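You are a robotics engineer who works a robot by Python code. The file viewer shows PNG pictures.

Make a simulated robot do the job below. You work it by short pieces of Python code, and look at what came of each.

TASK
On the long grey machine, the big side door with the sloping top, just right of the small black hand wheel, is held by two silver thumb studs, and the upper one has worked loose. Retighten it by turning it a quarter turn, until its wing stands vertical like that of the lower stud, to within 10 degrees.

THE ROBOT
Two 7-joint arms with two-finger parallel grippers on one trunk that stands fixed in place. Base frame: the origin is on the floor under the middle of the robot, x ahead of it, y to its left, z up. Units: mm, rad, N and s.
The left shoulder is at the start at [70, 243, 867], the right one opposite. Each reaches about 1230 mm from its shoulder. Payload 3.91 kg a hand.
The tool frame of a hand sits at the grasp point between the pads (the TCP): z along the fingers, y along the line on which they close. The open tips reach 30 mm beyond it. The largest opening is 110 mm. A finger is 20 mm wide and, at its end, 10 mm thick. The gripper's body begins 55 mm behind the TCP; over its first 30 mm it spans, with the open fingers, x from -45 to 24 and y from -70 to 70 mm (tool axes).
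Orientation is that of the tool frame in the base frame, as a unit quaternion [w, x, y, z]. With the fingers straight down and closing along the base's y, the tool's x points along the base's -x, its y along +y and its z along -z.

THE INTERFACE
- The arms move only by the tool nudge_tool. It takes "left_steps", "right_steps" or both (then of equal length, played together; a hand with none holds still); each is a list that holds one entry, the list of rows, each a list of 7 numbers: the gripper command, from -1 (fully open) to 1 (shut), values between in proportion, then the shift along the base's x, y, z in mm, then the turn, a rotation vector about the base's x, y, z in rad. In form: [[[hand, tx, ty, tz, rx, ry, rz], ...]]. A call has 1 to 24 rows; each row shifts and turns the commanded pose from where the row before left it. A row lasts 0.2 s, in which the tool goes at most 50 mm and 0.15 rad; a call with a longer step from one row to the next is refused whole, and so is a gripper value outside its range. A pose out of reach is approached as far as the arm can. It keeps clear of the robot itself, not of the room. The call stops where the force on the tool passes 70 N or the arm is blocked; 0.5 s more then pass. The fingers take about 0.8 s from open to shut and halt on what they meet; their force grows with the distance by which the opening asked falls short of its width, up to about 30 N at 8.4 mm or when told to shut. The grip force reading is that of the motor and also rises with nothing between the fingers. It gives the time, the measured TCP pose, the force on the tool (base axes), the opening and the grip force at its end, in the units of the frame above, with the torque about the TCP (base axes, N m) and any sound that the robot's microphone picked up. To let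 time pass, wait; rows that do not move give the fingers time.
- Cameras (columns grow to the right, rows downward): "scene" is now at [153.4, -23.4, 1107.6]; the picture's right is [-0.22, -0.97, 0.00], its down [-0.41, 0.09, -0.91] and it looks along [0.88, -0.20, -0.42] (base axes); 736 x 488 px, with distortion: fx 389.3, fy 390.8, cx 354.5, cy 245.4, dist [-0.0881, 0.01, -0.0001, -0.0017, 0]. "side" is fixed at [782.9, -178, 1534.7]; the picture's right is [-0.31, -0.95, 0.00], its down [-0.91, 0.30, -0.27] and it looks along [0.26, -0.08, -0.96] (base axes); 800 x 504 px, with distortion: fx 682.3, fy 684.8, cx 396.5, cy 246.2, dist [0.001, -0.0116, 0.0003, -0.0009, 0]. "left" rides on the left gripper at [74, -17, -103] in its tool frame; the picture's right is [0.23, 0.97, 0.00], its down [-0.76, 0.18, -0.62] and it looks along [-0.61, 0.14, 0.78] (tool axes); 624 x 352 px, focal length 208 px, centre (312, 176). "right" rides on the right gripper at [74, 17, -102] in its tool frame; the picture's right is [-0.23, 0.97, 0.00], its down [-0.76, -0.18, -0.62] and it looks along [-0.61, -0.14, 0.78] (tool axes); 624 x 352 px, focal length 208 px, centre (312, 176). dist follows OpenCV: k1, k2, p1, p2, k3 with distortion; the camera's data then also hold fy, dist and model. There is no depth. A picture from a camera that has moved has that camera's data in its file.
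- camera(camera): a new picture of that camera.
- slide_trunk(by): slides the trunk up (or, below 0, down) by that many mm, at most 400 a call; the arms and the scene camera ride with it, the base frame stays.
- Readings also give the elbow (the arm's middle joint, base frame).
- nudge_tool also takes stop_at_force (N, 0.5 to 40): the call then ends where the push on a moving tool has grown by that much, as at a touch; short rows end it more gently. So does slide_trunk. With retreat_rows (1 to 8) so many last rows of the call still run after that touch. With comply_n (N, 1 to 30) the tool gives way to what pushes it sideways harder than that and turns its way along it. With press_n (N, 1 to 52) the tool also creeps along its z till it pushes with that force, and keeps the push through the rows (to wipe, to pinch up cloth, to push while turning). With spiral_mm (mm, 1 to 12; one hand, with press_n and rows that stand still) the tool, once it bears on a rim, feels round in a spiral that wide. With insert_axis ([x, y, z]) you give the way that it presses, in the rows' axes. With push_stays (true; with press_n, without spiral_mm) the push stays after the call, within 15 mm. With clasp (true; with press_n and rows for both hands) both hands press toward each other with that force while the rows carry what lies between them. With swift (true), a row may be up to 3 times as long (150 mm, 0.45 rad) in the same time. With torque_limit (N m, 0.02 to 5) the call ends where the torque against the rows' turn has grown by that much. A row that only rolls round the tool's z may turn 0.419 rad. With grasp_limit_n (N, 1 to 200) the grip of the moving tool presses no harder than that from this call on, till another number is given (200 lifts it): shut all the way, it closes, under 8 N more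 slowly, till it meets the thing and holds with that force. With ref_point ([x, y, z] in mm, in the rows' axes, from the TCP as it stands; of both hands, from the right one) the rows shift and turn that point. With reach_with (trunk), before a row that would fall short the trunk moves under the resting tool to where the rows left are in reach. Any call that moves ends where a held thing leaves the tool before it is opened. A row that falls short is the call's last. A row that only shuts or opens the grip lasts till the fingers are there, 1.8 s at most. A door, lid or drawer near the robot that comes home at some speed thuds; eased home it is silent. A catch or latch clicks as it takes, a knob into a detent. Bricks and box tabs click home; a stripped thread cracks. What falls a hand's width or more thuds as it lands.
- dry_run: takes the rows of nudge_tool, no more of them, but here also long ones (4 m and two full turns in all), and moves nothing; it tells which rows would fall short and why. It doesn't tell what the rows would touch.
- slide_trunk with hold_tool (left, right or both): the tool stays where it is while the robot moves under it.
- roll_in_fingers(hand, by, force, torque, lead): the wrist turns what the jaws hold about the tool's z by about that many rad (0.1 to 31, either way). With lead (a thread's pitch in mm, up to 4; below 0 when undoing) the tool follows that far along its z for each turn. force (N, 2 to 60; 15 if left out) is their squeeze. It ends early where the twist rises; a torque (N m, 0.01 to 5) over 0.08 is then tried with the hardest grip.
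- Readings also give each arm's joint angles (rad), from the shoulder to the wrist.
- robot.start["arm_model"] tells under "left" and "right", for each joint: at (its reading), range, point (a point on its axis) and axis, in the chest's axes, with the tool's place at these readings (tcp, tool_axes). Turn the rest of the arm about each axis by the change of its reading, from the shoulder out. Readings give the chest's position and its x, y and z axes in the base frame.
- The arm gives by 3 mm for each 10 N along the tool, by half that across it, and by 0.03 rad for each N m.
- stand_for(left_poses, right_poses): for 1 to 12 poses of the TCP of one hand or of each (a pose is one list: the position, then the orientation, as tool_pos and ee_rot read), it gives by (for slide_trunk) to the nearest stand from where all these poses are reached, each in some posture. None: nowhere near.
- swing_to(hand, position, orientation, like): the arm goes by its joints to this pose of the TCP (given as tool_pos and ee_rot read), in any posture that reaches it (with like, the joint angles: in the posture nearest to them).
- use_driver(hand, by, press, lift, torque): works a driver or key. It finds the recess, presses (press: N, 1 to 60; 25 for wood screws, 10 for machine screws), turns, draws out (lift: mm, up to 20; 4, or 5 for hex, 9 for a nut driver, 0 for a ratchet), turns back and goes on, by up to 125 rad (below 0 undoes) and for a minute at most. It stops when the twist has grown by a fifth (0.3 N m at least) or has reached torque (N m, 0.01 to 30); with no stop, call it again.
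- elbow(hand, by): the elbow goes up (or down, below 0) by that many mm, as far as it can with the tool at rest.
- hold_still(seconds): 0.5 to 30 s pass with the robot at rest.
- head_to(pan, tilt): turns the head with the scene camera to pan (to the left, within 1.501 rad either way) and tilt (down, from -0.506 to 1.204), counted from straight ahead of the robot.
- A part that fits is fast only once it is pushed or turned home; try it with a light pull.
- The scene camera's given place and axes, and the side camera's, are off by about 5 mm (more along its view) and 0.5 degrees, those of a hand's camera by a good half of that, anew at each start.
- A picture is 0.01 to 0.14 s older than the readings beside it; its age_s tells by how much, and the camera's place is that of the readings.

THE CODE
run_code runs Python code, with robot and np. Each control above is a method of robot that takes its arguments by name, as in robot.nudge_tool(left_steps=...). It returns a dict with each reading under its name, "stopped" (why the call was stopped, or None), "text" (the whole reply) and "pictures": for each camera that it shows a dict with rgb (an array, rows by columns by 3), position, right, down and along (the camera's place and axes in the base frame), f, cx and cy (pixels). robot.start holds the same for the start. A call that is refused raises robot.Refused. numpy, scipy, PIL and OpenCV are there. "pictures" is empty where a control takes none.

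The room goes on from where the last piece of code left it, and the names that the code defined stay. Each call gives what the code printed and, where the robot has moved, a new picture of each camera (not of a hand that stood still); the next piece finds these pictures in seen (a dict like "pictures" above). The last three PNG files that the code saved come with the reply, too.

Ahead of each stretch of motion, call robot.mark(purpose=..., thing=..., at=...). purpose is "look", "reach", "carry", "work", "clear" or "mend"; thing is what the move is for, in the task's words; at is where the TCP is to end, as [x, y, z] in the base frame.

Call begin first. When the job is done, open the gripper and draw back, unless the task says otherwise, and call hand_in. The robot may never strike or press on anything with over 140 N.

Request:
begin()

```text
The code runs in /workdir/runs/start0.
time_s: 0.0
left_tool_pos: [724.7, 154.9, 807.5]
left_ee_rot: [0.0, 0.0, 1.0, 0.001]
left_contact_force: [0.1, 0.0, -0.3]
left_wrist_torque: [0.02, -0.01, 0.01]
left_finger_gap: 110.1
left_gripper_force: 0.1
left_joint angles: [1.353, 0.677, -1.016, 1.899, 1.527, -2.012, 1.162]
left_elbow: [506.1, 558.7, 791.0]
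right_tool_pos: [735.0, -497.6, 734.6]
right_ee_rot: [0.0, 0.0, 1.0, 0.0]
right_contact_force: [0.4, -0.4, 0.1]
right_wrist_torque: [-0.01, 0.02, -0.01]
right_finger_gap: 110.1
right_gripper_force: 0.0
right_joint angles: [0.953, 1.052, -0.613, 1.796, 1.346, -2.011, 0.548]
right_elbow: [321.2, -701.3, 724.5]
trunk travel left (down, up): [-312.0, 628.0]
chest position: [7.1, -1.1, 865.6]
chest axes: [[1.0, -0.0004, -0.0093], [0.0004, 1.0, 0.0018], [0.0093, -0.0018, 1.0]]
head pan, tilt: [-0.225, 0.424]
at 0 s; pictures: scene, right, left, side
```

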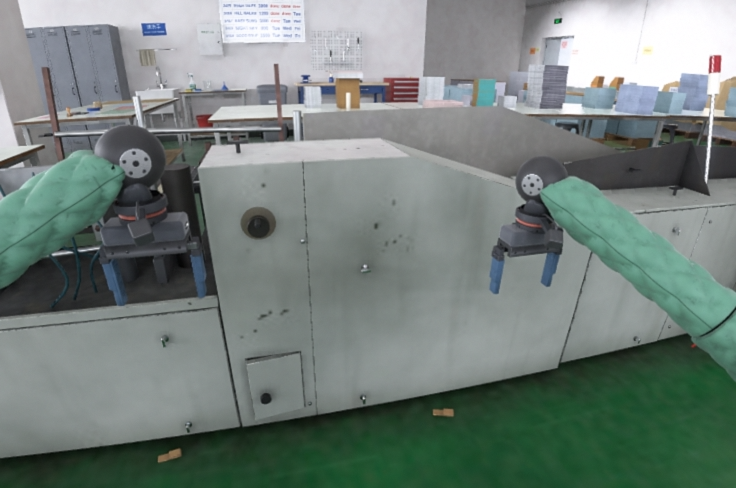

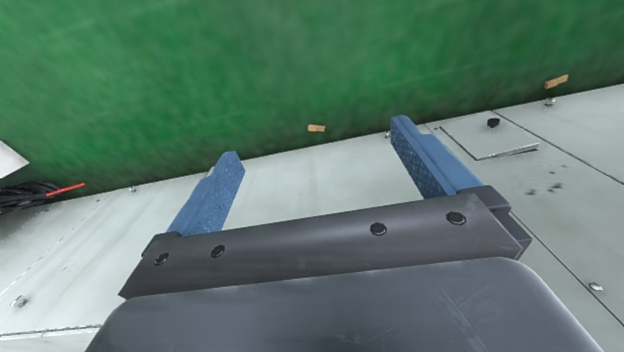

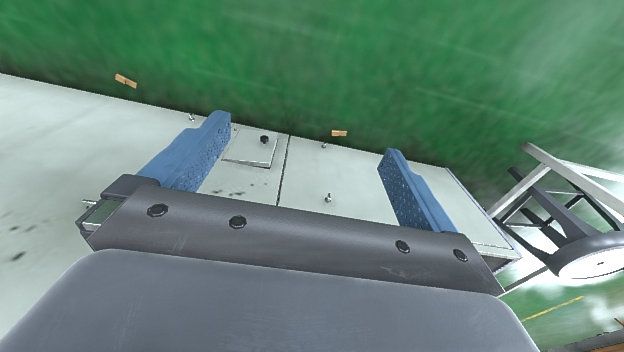

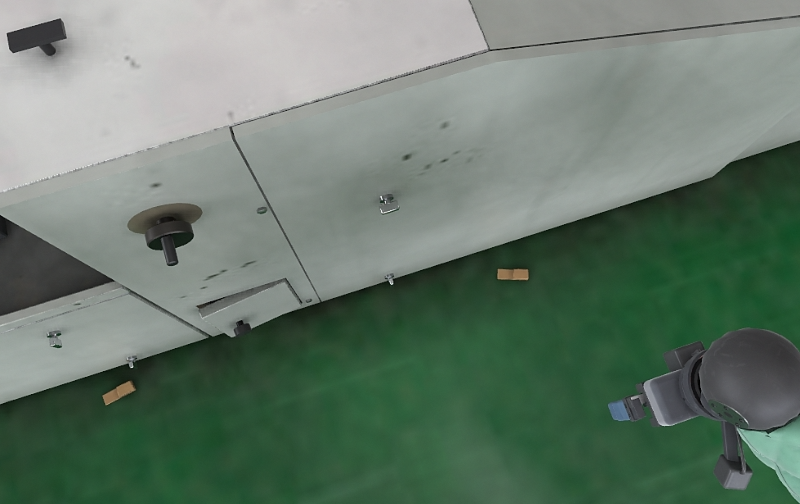

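```python
import cv2, numpy as np
from PIL import Image
P=robot.start['pictures']
for k,v in P.items():
    print(k,{a:(b if a!='rgb' else b.shape) for a,b in v.items()})
print(robot.start.keys())
print(robot.start['arm_model'])
def crop(p,c,r,s,name):
    im=Image.fromarray(p['rgb']).crop((c[0]-r,c[1]-r,c[0]+r,c[1]+r)).resize((2*r*s,2*r*s),Image.BICUBIC)
    if name: im.save(name)
    return im
def sheet(ims,name):
    W=sum(i.width for i in ims);H=max(i.height for i in ims)
    o=Image.new('RGB',(W,H));x=0
    for i in ims:o.paste(i,(x,0));x+=i.width
    o.save(name)
sheet([crop(P['scene'],(365,268),20,14,None),crop(P['scene'],(363,399),20,14,None)],'a.png')
sheet([crop(P['side'],(388,204),20,14,None),crop(P['side'],(390,279),20,14,None)],'b.png')
```

```text
scene {'position': array([ 153.4,  -23.4, 1107.6]), 'right': array([-2.238e-01, -9.746e-01,  3.000e-04]), 'down': array([-0.4088,  0.0936, -0.9078]), 'along': array([ 0.8848, -0.2032, -0.4194]), 'f': 389.3, 'cx': 354.5, 'cy': 245.4, 'fy': 390.8, 'dist': array([-0.0881,  0.01  , -0.0001, -0.0017,  0.    ]), 'model': 'radial', 'age_s': 0.05, 'rgb': (488, 736, 3)}
right {'position': array([ 661. , -479.1,  837.3]), 'right': array([2.284e-01, 9.736e-01, 6.000e-04]), 'down': array([ 0.7619, -0.1792,  0.6223]), 'along': array([ 0.606 , -0.1417, -0.7827]), 'f': 207.5, 'cx': 312.0, 'cy': 176.0, 'age_s': 0.05, 'rgb': (352, 624, 3)}
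left {'position': array([653.3, 137.9, 910.9]), 'right': array([-0.2245,  0.9745,  0.0022]), 'down': array([0.7626, 0.1742, 0.623 ]), 'along': array([ 0.6067,  0.1416, -0.7823]), 'f': 207.5, 'cx': 312.0, 'cy': 176.0, 'age_s': 0.024, 'rgb': (352, 624, 3)}
side {'position': array([ 782.9, -178. , 1534.7]), 'right': array([-0.3123, -0.95  ,  0.    ]), 'down': array([-0.9145,  0.3006, -0.2708]), 'along': array([ 0.2573, -0.0846, -0.9626]), 'f': 682.3, 'cx': 396.5, 'cy': 246.2, 'fy': 684.8, 'dist': array([ 0.001 , -0.0116,  0.0003, -0.0009,  0.    ]), 'model': 'radial', 'age_s': 0.104, 'rgb': (504, 800, 3)}
dict_keys(['stopped', 'text', 'time_s', 'left_tool_pos', 'left_ee_rot', 'left_contact_force', 'left_wrist_torque', 'left_finger_gap', 'left_gripper_force', 'left_joint angles', 'left_elbow', 'right_tool_pos', 'right_ee_rot', 'right_contact_force', 'right_wrist_torque', 'right_finger_gap', 'right_gripper_force', 'right_joint angles', 'right_elbow', 'trunk travel left (down, up)', 'chest position', 'chest axes', 'head pan, tilt', 'pictures', 'arm_model'])
{'left': {'at': [1.35246, 0.67771, -1.01665, 1.89979, 1.52804, -2.01289, 1.16274], 'range': [[-1.15192, 2.96706], [-0.40143, 2.56563], [-2.56563, 2.56563], [0.03491, 2.51327], [-2.86234, 2.86234], [-2.00713, 2.00713], [-3.00197, 3.00197]], 'point': [[62.0, 157.5, 1.0], [62.0, 244.1, 0.9], [185.6, 345.8, -25.6], [497.5, 558.4, -72.2], [587.9, 440.1, -3.3], [706.9, 158.8, 144.7], [707.9, 158.7, 89.8]], 'axis': [[0.0, -1.0, 0.0018], [0.2076, 0.0018, 0.9782], [-0.7621, -0.6267, 0.1629], [0.1463, -0.4116, -0.8995], [-0.3507, 0.8287, -0.4362], [-0.9179, -0.3965, -0.0153], [-0.0178, 0.0025, 0.9998]], 'slides': [False, False, False, False, False, False, False], 'tcp': [710.3, 158.4, -45.2], 'tool_axes': [[-0.9998, 0.0003, -0.0178],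 [0.0003, 1.0, -0.0025], [0.0178, -0.0025, -0.9998]]}, 'right': {'at': [0.9526, 1.05191, -0.61279, 1.79647, 1.34582, -2.01132, 0.54856], 'range': [[-1.15192, 2.96706], [-0.40143, 2.56563], [-2.56563, 2.56563], [0.03491, 2.51327], [-2.86234, 2.86234], [-2.00713, 2.00713], [-3.00197, 3.00197]], 'point': [[62.0, -154.3, 1.6], [62.0, -240.9, 1.8], [128.0, -381.9, -44.0], [314.5, -700.2, -136.5], [458.6, -653.7, -73.5], [718.0, -493.0, 75.2], [719.0, -493.2, 20.3]], 'axis': [[0.0, -1.0, 0.0018], [-0.572, -0.0015, -0.8203], [0.4068, -0.8689, -0.2821], [-0.2537, -0.4041, 0.8788], [0.7642, 0.4732, 0.4382], [0.5214, -0.8532, 0.0121], [0.0175, -0.0035, -0.9998]], 'slides': [False, False, False, False, False, False, False], 'tcp': [721.4, -493.7, -114.7], 'tool_axes': [[-0.9998, -0.0001, -0.0175], [0.0, 1.0, -0.0035], [0.0175, -0.0035, -0.9998]]}}
at 0 s; pictures: a.png, b.png
```

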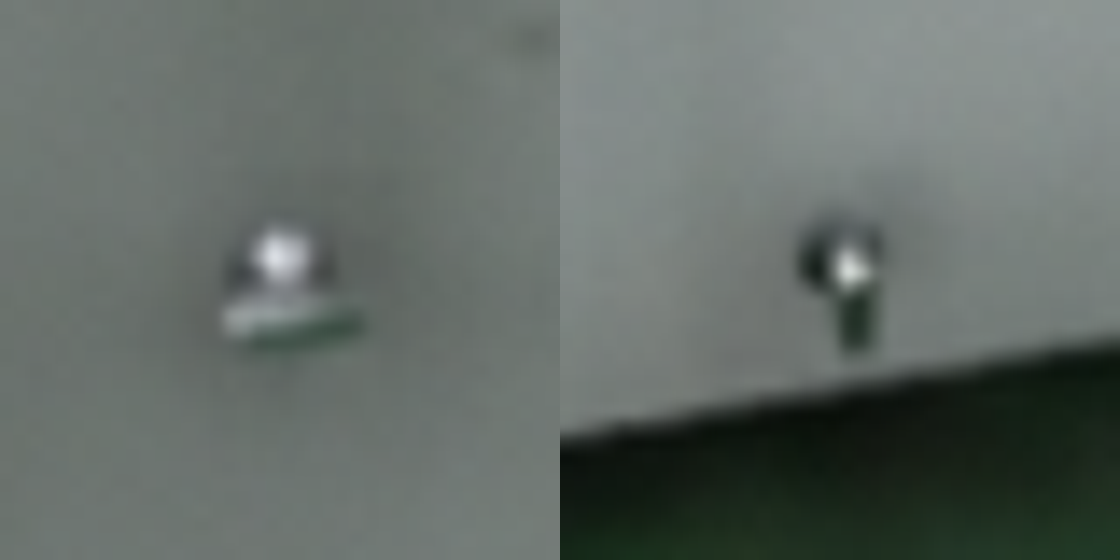

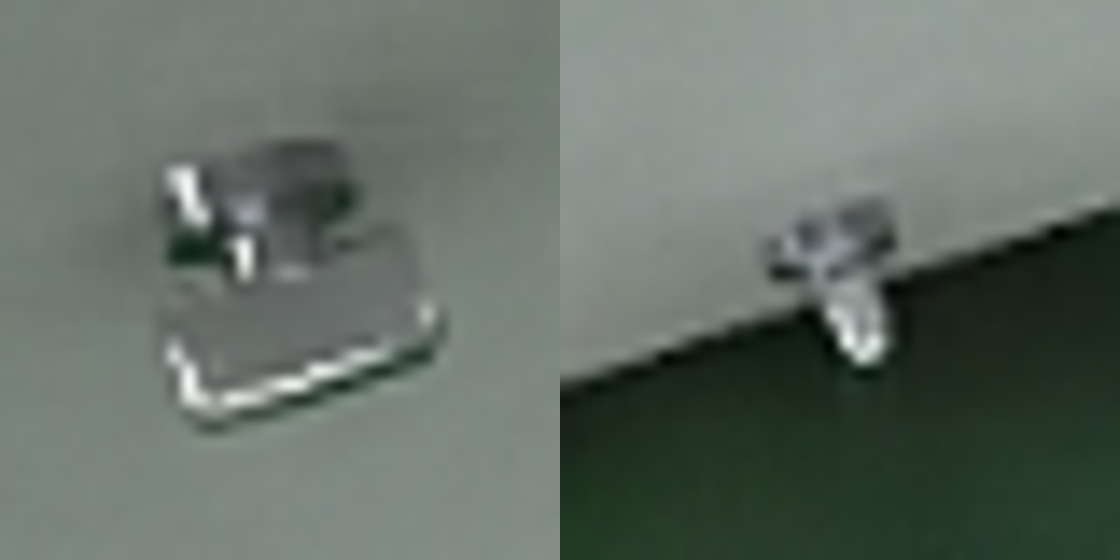

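```python
def ray(p,uv):
    K=np.array([[p['f'],0,p['cx']],[0,p.get('fy',p['f']),p['cy']],[0,0,1.]])
    d=np.array(p.get('dist',np.zeros(5)),float)
    x,y=cv2.undistortPoints(np.array([[uv]],float),K,d)[0,0]
    v=x*np.array(p['right'])+y*np.array(p['down'])+np.array(p['along'])
    return np.array(p['position'],float),v/np.linalg.norm(v)
def proj(p,X):
    K=np.array([[p['f'],0,p['cx']],[0,p.get('fy',p['f']),p['cy']],[0,0,1.]])
    d=np.array(p.get('dist',np.zeros(5)),float)
    R=np.array([p['right'],p['down'],p['along']])
    Xc=(np.atleast_2d(X)-p['position'])@R.T
    return cv2.projectPoints(Xc,np.zeros(3),np.zeros(3),K,d)[0][:,0]
def tri(*rs):
    A=np.zeros((3,3));b=np.zeros(3)
    for o,v in rs:
        M=np.eye(3)-np.outer(v,v);A+=M;b+=M@o
    X=np.linalg.solve(A,b)
    return X,[round(float(np.linalg.norm(np.cross(X-o,v))),1) for o,v in rs]
S,D=P['scene'],P['side']
def cv(c,r,s,xy): return (c[0]-r+xy[0]/s-0.5,c[1]-r+xy[1]/s-0.5)
pts={'up wing front':(cv((365,268),20,14,(298,330)),cv((388,204),20,14,(320,385))),
'up base':(cv((365,268),20,14,(280,270)),cv((388,204),20,14,(262,195))),
'low base':(cv((363,399),20,14,(280,255)),cv((390,279),20,14,(270,240))),
'screw':((302.5,241),(261.5,210)),
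'door top corner':((302.5,161.5),(231,127)),
'slope start':((409,155.5),(489,50)),
'door bot corner':((316.5,415),(321,301)),
'screw2':((310,403.5),(308,300)),
'tape':((443,412),(513,274.5)),
'tape2':((170,455.5),(119,393)),
'stud L':((165,340),(54,339)),
'stain':((376,226),(406,157)),
}
for k,(a,b) in pts.items():
    print(k,tri(ray(S,a),ray(D,b)))
Image.fromarray(S['rgb']).crop((190,120,620,440)).resize((1290,960),Image.BICUBIC).save('a.png')
Image.fromarray(D['rgb']).resize((1600,1008),Image.BICUBIC).save('b.png')
```

```text
up wing front (array([1091.8716543 , -270.90932076,  579.67655506]), [0.8, 0.8])
up base (array([1112.81591874, -271.88316796,  582.41959858]), [1.4, 1.4])
low base (array([1115.14730229, -271.37849711,   71.3756606 ]), [1.9, 1.9])
screw (array([1113.79729849,  -99.96610791,  680.25712873]), [0.7, 0.7])
door top corner (array([1129.21810092, -112.90721586,  890.24793319]), [0.6, 0.6])
slope start (array([1129.06496991, -395.94838287,  892.35844924]), [0.4, 0.4])
door bot corner (array([1120.25294705, -109.85847602,   15.81080318]), [0.6, 0.6])
screw2 (array([1116.34724501,  -88.39932239,   80.86396908]), [2.3, 2.3])
tape (array([ 1.04404708e+03, -5.50190846e+02, -6.70046460e-01]), [2.6, 2.6])
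tape2 (array([1066.48751097,  372.74696052,   -2.29406149]), [0.1, 0.1])
stud L (array([1106.08504069,  303.04975703,  421.35595426]), [0.8, 0.8])
stain (array([1115.43369471, -302.96184504,  704.4410007 ]), [2.4, 2.4])
at 0 s; pictures: a.png, b.png
```

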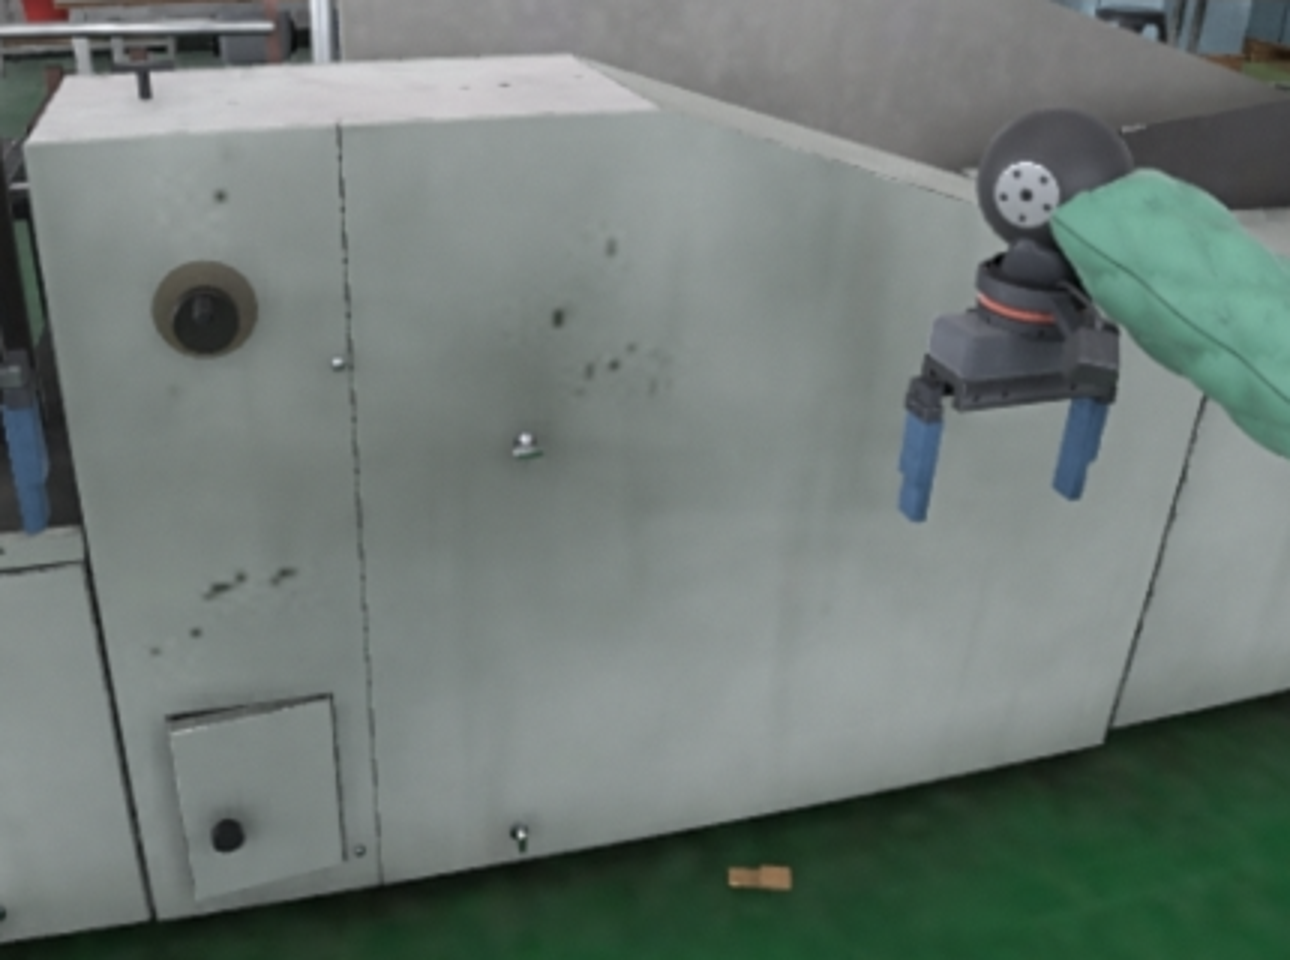

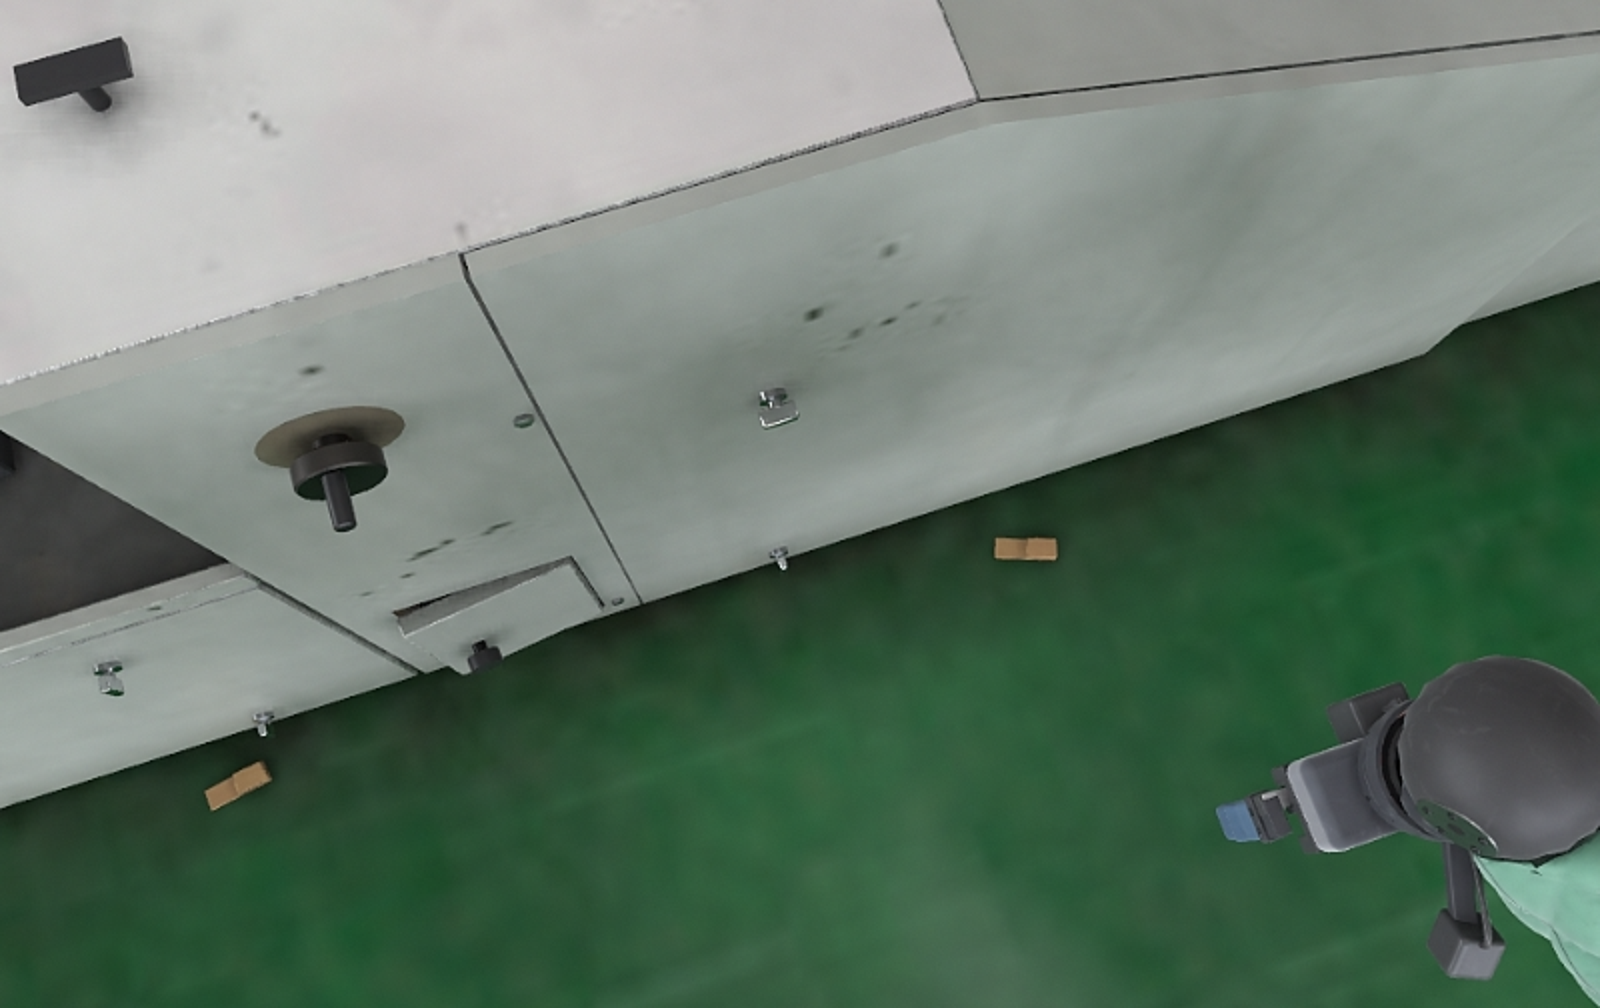

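```python
from scipy.spatial.transform import Rotation as Ro
def q2R(q): return Ro.from_quat([q[1],q[2],q[3],q[0]])
def R2q(R):
    q=R.as_quat();return [q[3],q[0],q[1],q[2]]
# door direction from the side camera's edges
def onz(p,uv,z):
    o,v=ray(p,uv);return o+v*(z-o[2])/v[2]
for uv in [(213,336),(321,301),(500,245),(712,177)]: print('bottom',onz(D,uv,16))
for uv in [(2,191),(231,127),(489,50)]: print('top',onz(D,uv,891))
for uv in [(243,426),(316.5,415),(558,367.5)]: print('bottom S',onz(S,uv,16))
p0=np.array(robot.start['right_tool_pos']);R0=q2R(robot.start['right_ee_rot'])
RA=Ro.from_matrix(np.array([[0,-1,0],[0,0,-1],[1,0,0]]).T)
RB=Ro.from_matrix(np.array([[0,1,0],[0,0,1],[1,0,0]]).T)
for n,Rt in (('A',RA),('B',RB)):
    rv=(Rt*R0.inv()).as_rotvec();dp=np.array([1015,-271.5,581])-p0
    rows=[[0.3,*(dp/16),*(rv/16)]]*16+[[0.3,60,0,0,0,0,0]]+[[1,0,0,0,np.pi/8,0,0]]*4
    r=robot.dry_run(right_steps=[[list(map(float,x)) for x in rows]])
    print(n,rv,r['text'])
```

```text
bottom [1119.76925171  141.63905306   16.        ]
bottom [1120.32881971 -109.29719971   16.        ]
bottom [1116.77683012 -539.93761537   16.        ]
bottom [ 1116.19368814 -1079.40487772    16.        ]
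top [1132.95038385  123.16125715  891.        ]
top [1128.9528786  -112.35035401  891.        ]
top [1129.9026066  -395.99537674  891.        ]
bottom S [1124.98950944  139.83645823   16.        ]
bottom S [1119.93473079 -110.40705461   16.        ]
bottom S [ 1118.8448217  -1097.29007896    16.        ]
A [-1.20919958 -1.20919958  1.20919958] every row is in reach
B [ 1.20919958 -1.20919958 -1.20919958] every row is in reach
at 0 s; pictures: scene, side
```

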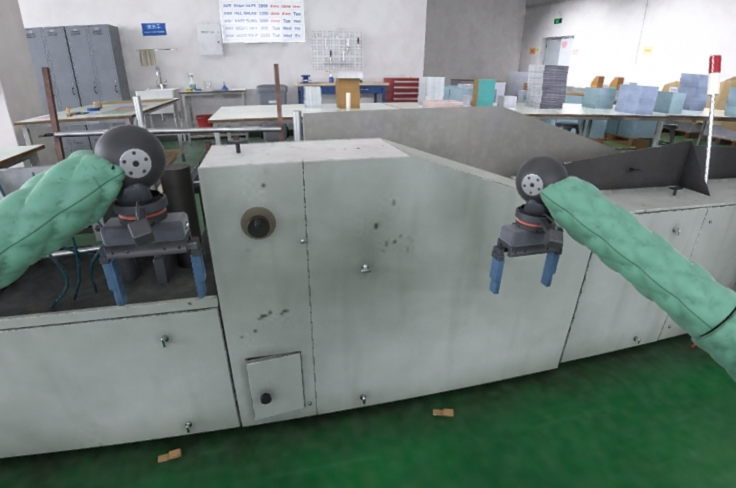

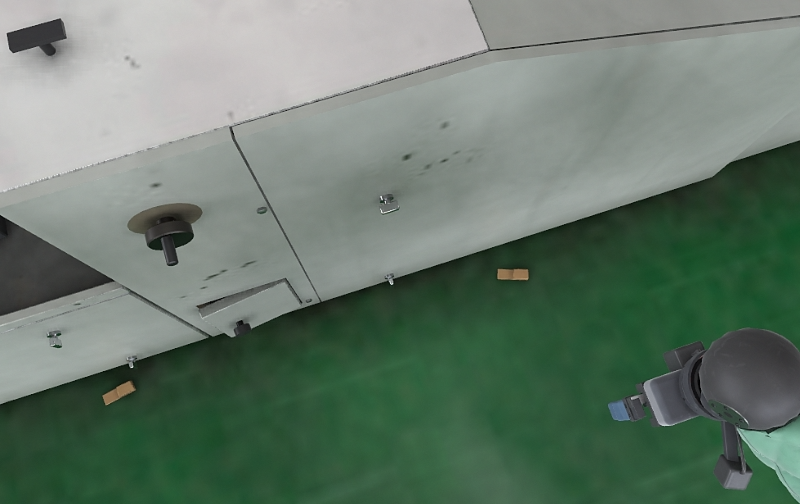

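```python
def ease(n,k=3):
    w=np.minimum(np.minimum(np.arange(1,n+1),np.arange(n,0,-1))/(k+1),1.);return w/w.sum()
def rows_to(p0,R0,p1,R1,g0,g1,n,k=3):
    w=ease(n,k);c=np.cumsum(w);dp=np.array(p1,float)-p0;rv=(R1*R0.inv()).as_rotvec()
    return [[float(np.clip(g0+(g1-g0)*c[i],-1,1)),*map(float,dp*w[i]),*map(float,rv*w[i])] for i in range(n)]
gap=lambda mm:1-2*mm/110
pre=[1025,-271.5,581]
rows=rows_to(p0,R0,pre,RA,-1,gap(36),19)
print(robot.dry_run(right_steps=[rows])['text'])
robot.mark(purpose='reach',thing='upper thumb stud',at=pre)
r=robot.nudge_tool(right_steps=[rows]);print(r['text'])
```

```text
every row is in reach
time_s: 5.0
left_tool_pos: [725.6, 155.9, 807.9]
left_ee_rot: [-0.001, 0.0, 1.0, 0.001]
left_contact_force: [0.1, -0.3, 0.0]
left_wrist_torque: [0.02, -0.03, -0.02]
left_finger_gap: 110.1
left_gripper_force: 0.0
left_joint angles: [1.353, 0.677, -1.018, 1.901, 1.529, -2.014, 1.164]
left_elbow: [506.1, 558.7, 791.0]
right_tool_pos: [1024.9, -270.3, 583.3]
right_ee_rot: [-0.5, 0.5, -0.499, 0.5]
right_contact_force: [-0.7, 0.8, -0.1]
right_wrist_torque: [0.0, 0.0, 0.01]
right_finger_gap: 36.1
right_gripper_force: 0.2
right_joint angles: [1.031, 0.737, -1.279, 1.517, -0.517, -0.749, 0.164]
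right_elbow: [440.3, -582.9, 656.6]
right joints allow a turn about the tool's z of: [4.712, -4.014]
trunk travel left (down, up): [-312.0, 628.0]
chest position: [9.4, 0.1, 866.0]
chest axes: [[0.9999, 0.0, -0.0103], [0.0, 1.0, 0.0005], [0.0103, -0.0005, 0.9999]]
head pan, tilt: [-0.225, 0.424]
at 5 s; pictures: scene, right, side
```

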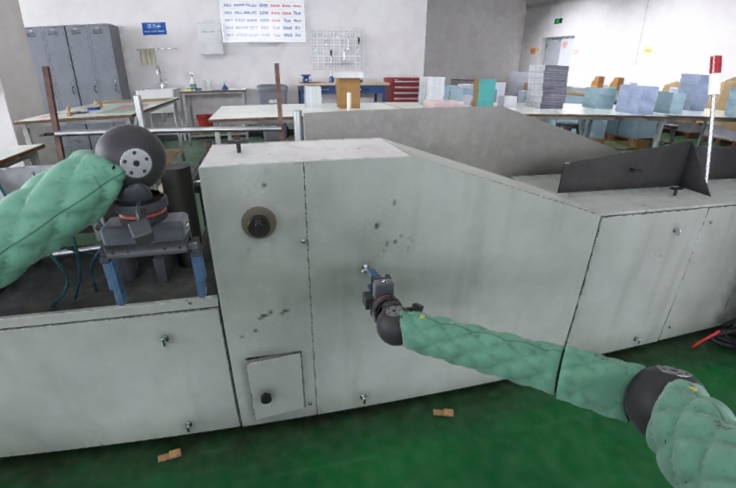

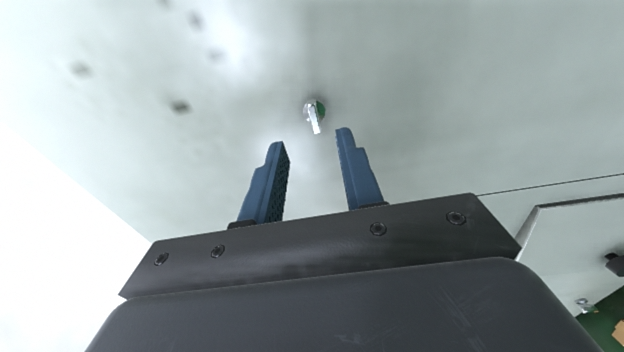

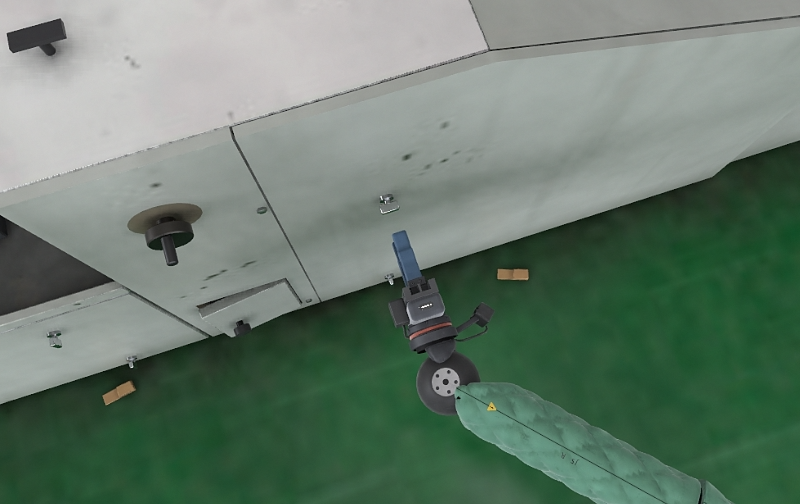

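```python
H1,D1,S1=seen['right'],seen['side'],seen['scene']
r1=r
print({a:b for a,b in H1.items() if a!='rgb'})
sheet([crop(H1,(314,116),24,16,None),crop(H1,(312,140),55,7,None)],'a.png')
crop(D1,(396,225),40,12,'b.png')
p=np.array(r['right_tool_pos']);R=q2R(r['right_ee_rot'])
for sx in (-10,10):
  for sy in (-28,-18,18,28):
    X=p+R.apply([sx,sy,30]);print(sx,sy,X.round(1),'H',proj(H1,X).round(1),((proj(H1,X)+0.5-[312-55,140-55])*7).round(),'D',((proj(D1,X)+.5-[356,185])*12).round())
```

```text
{'position': array([ 920.3, -344.3,  565.3]), 'right': array([ 0.0014,  0.226 , -0.9741]), 'down': array([-0.6245,  0.761 ,  0.1756]), 'along': array([0.781 , 0.6081, 0.1422]), 'f': 207.5, 'cx': 312.0, 'cy': 176.0, 'age_s': 0.049}
-10 -28 [1054.9 -260.2  611.3] H [[279.3 160.7]] [[160. 534.]] D [[434. 541.]]
-10 -18 [1054.9 -260.3  601.3] H [[291.5 158.3]] [[245. 517.]] D [[435. 566.]]
-10 18 [1054.9 -260.3  565.3] H [[337.4 149.3]] [[567. 453.]] D [[437. 651.]]
-10 28 [1054.9 -260.3  555.3] H [[350.7 146.6]] [[660. 435.]] D [[438. 674.]]
10 -28 [1054.9 -280.2  611.3] H [[270.4 138.5]] [[ 97. 378.]] D [[595. 491.]]
10 -18 [1054.9 -280.3  601.3] H [[283.6 135.7]] [[189. 358.]] D [[594. 516.]]
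10 18 [1054.9 -280.3  565.3] H [[333.1 125.1]] [[536. 284.]] D [[591. 602.]]
10 28 [1054.9 -280.3  555.3] H [[347.4 122. ]] [[636. 262.]] D [[590. 625.]]
at 5 s; pictures: a.png, b.png
```

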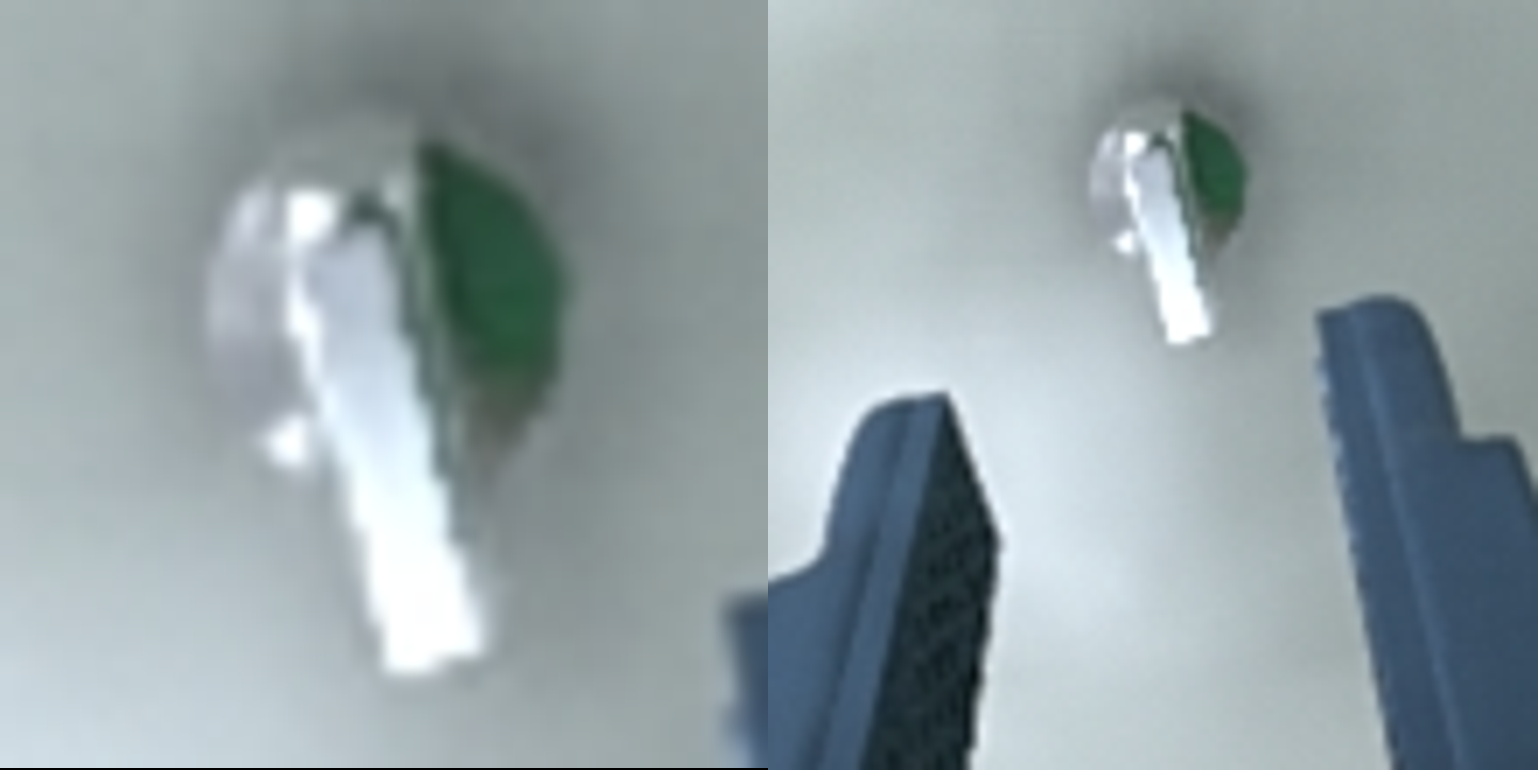

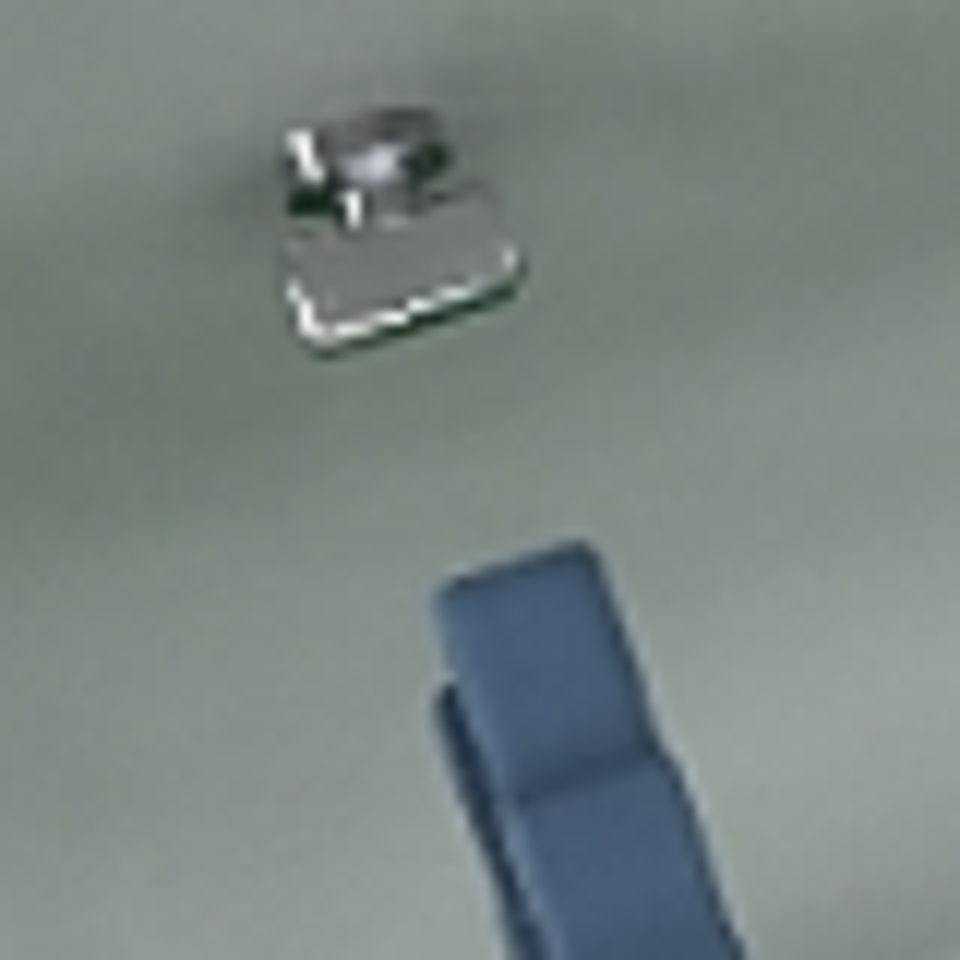

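```python
hN=cv((314,116),24,16,(345,215));hF=cv((314,116),24,16,(437,668))
dN=cv((396,225),40,12,(528,276));dF=cv((396,225),40,12,(308,348))
for off in ((0,0),(0.2,-1.7)):
    a=tri(ray(H1,hN),ray(D1,np.add(dN,off)));b=tri(ray(H1,hF),ray(D1,np.add(dF,off)))
    print(a,b,(a[0]+b[0])/2)
def onx(p,uv,x):
    o,v=ray(p,uv);return o+v*(x-o[0])/v[0]
for x in (1088,1092):
    a,b=onx(H1,hN,x),onx(H1,hF,x);print(a,b,(a+b)/2,np.degrees(np.arctan2(b[2]-a[2],b[1]-a[1])))
for x in (1110,1116): print('collar',onx(H1,cv((314,116),24,16,(385,305)),x),onx(H1,cv((314,116),24,16,(205,320)),x),onx(H1,cv((314,116),24,16,(568,290)),x))
for xy in [(528,276),(308,348),(280,245),(490,182),(365,155)]: print(onz(D1,cv((396,225),40,12,xy),582))
```

```text
(array([1092.75247904, -284.40869724,  580.31584593]), [0.2, 0.2]) (array([1092.66611893, -256.77616257,  580.94962148]), [0.9, 0.9]) [1092.70929898 -270.59242991  580.63273371]
(array([1094.73088066, -284.63704046,  580.64601974]), [1.0, 1.0]) (array([1094.48034159, -256.94608334,  581.28450362]), [0.1, 0.1]) [1094.60561113 -270.7915619   580.96526168]
[1088.         -285.89894479  579.87472767] [1088.         -260.13477116  580.68013682] [1088.         -273.01685798  580.27743224] 1.7905298536870584
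[1092.         -284.505956    580.22236578] [1092.         -258.12725228  581.04698564] [1092.         -271.31660414  580.63467571] 1.7905298536869045
collar [1110.         -272.56523     580.71869142] [1110.         -274.06700234  591.19371448] [1110.         -271.03292841  570.13531285]
collar [1116.         -270.29633902  581.20636748] [1116.         -271.84561074  592.01270387] [1116.         -268.71557243  570.28824842]
[1092.26476232 -284.37210237  582.        ]
[1091.86900847 -255.85507656  582.        ]
[1105.59258872 -256.65823309  582.        ]
[1105.29756875 -283.74302072  582.        ]
[1113.44992489 -270.19216597  582.        ]
at 5 s; pictures: none, as the robot has not moved
```

```python
tgt=[1075,-270.8,580.9]
p=np.array(r['right_tool_pos']);R=q2R(r['right_ee_rot'])
rows=rows_to(p,R,tgt,RA,gap(36),gap(22),10,1)
robot.mark(purpose='reach',thing='upper thumb stud',at=tgt)
r=robot.nudge_tool(right_steps=[rows],stop_at_force=6);print(r['text'])
H2=robot.camera(camera='right')['pictures']['right'];D2=robot.camera(camera='side')['pictures']['side']
sheet([crop(H2,(312,135),40,9,None),crop(D2,(392,212),30,12,None)],'a.png')
```

```text
time_s: 7.8
left_tool_pos: [725.6, 156.0, 807.9]
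left_ee_rot: [-0.001, 0.0, 1.0, 0.001]
left_contact_force: [0.9, 0.7, 0.5]
left_wrist_torque: [-0.02, -0.01, 0.0]
left_finger_gap: 110.1
left_gripper_force: 0.2
left_joint angles: [1.353, 0.677, -1.018, 1.902, 1.527, -2.014, 1.164]
left_elbow: [507.0, 555.9, 790.0]
right_tool_pos: [1074.7, -272.0, 580.5]
right_ee_rot: [-0.499, 0.501, -0.5, 0.5]
right_contact_force: [-0.5, 0.4, -1.0]
right_wrist_torque: [0.02, -0.02, -0.04]
right_finger_gap: 23.0
right_gripper_force: 0.0
right_joint angles: [1.065, 0.663, -1.276, 1.363, -0.532, -0.67, 0.187]
right_elbow: [469.6, -548.4, 659.9]
right joints allow a turn about the tool's z of: [4.887, -4.014]
trunk travel left (down, up): [-312.0, 628.0]
chest position: [8.8, 0.7, 866.2]
chest axes: [[0.9999, 0.0, -0.0106], [0.0, 1.0, 0.0004], [0.0106, -0.0004, 0.9999]]
head pan, tilt: [-0.225, 0.424]
at 8 s; pictures: scene, right, side, a.png
```

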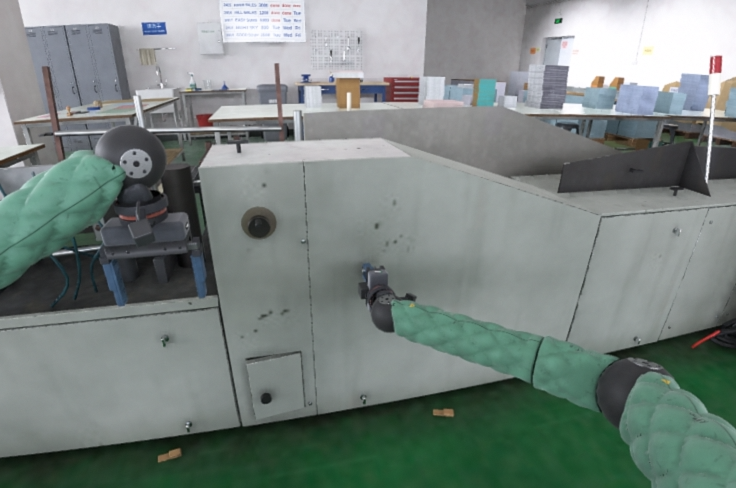

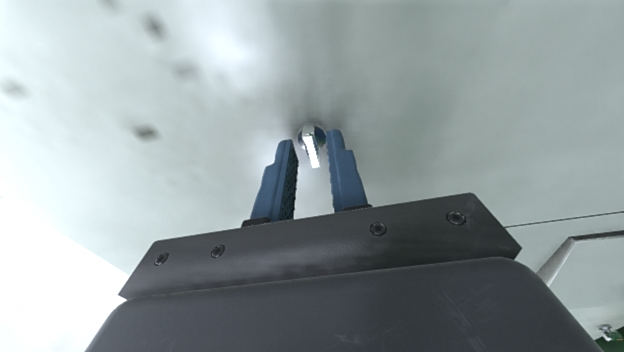

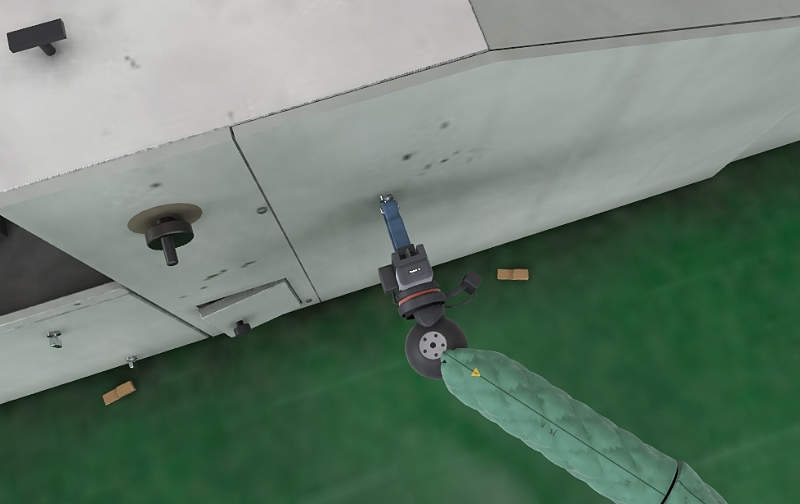

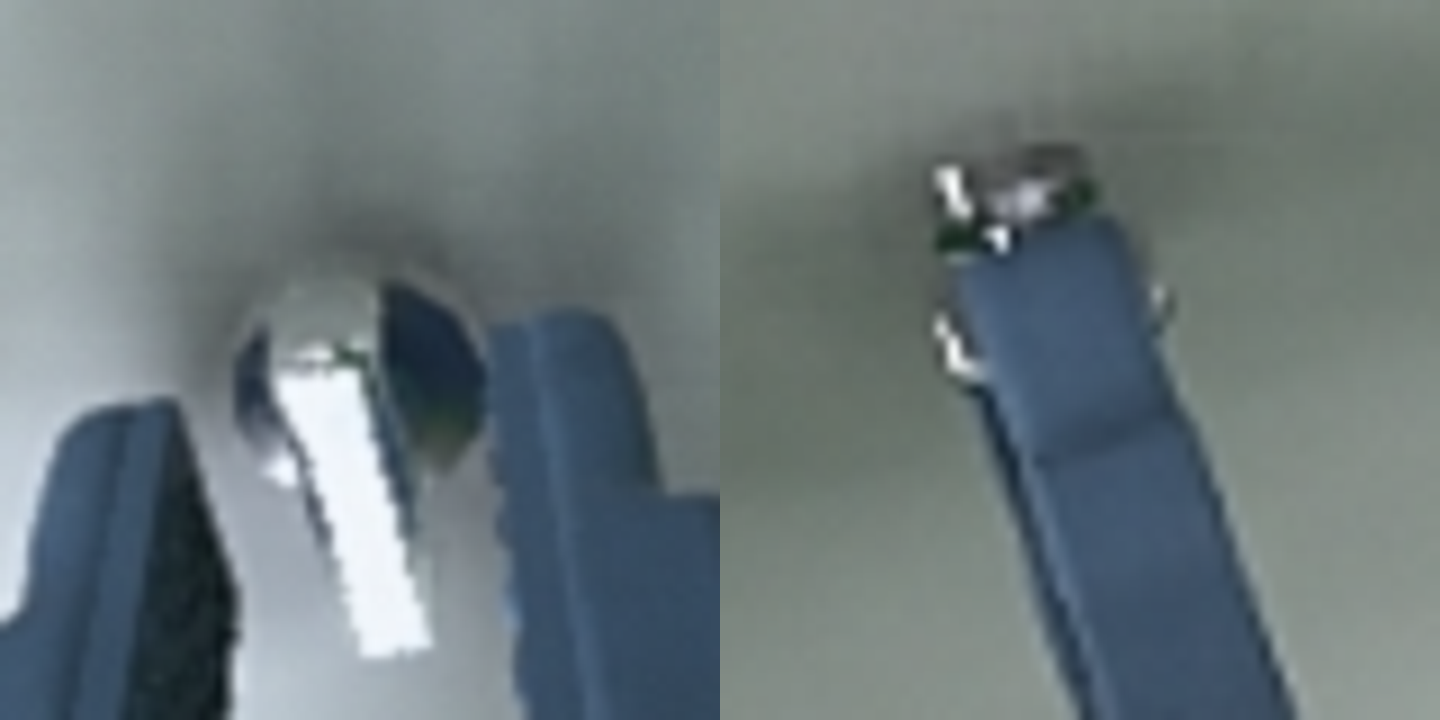

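```python
robot.mark(purpose='reach',thing='upper thumb stud',at=[1075,-271,580.8])
r=robot.nudge_tool(right_steps=[[[0.8,0.3,1.0,0.3,0,0,0],[1,0,0,0,0,0,0],[1,0,0,0,0,0,0]]]);print(r['text'])
H3=robot.camera(camera='right')['pictures']['right'];D3=robot.camera(camera='side')['pictures']['side']
sheet([crop(H3,(312,135),40,9,None),crop(D3,(392,212),30,12,None)],'a.png')
```

```text
time_s: 9.1
left_tool_pos: [725.8, 156.0, 807.8]
left_ee_rot: [-0.001, 0.0, 1.0, 0.001]
left_contact_force: [0.0, -0.5, -0.1]
left_mean force: [0.0, -0.01, -0.03]
left_wrist_torque: [-0.01, 0.02, -0.01]
left_finger_gap: 110.1
left_gripper_force: 0.1
left_joint angles: [1.353, 0.677, -1.018, 1.902, 1.529, -2.014, 1.166]
left_elbow: [507.0, 555.9, 790.0]
right_tool_pos: [1074.9, -271.1, 580.3]
right_ee_rot: [-0.498, 0.502, -0.501, 0.499]
right_contact_force: [0.1, 1.4, -1.9]
right_mean force: [-0.33, 0.53, -0.22]
right_wrist_torque: [-0.03, 0.01, 0.06]
right_finger_gap: 7.9
right_gripper_force: 29.6
right_joint angles: [1.065, 0.663, -1.276, 1.367, -0.527, -0.672, 0.182]
right_elbow: [469.6, -548.4, 659.9]
right joints allow a turn about the tool's z of: [4.887, -4.014]
trunk travel left (down, up): [-312.0, 628.0]
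chest position: [9.4, -0.7, 867.3]
chest axes: [[0.9999, 0.0, -0.0114], [0.0, 1.0, 0.0005], [0.0114, -0.0005, 0.9999]]
head pan, tilt: [-0.225, 0.424]
at 9 s; pictures: scene, right, side, a.png
```

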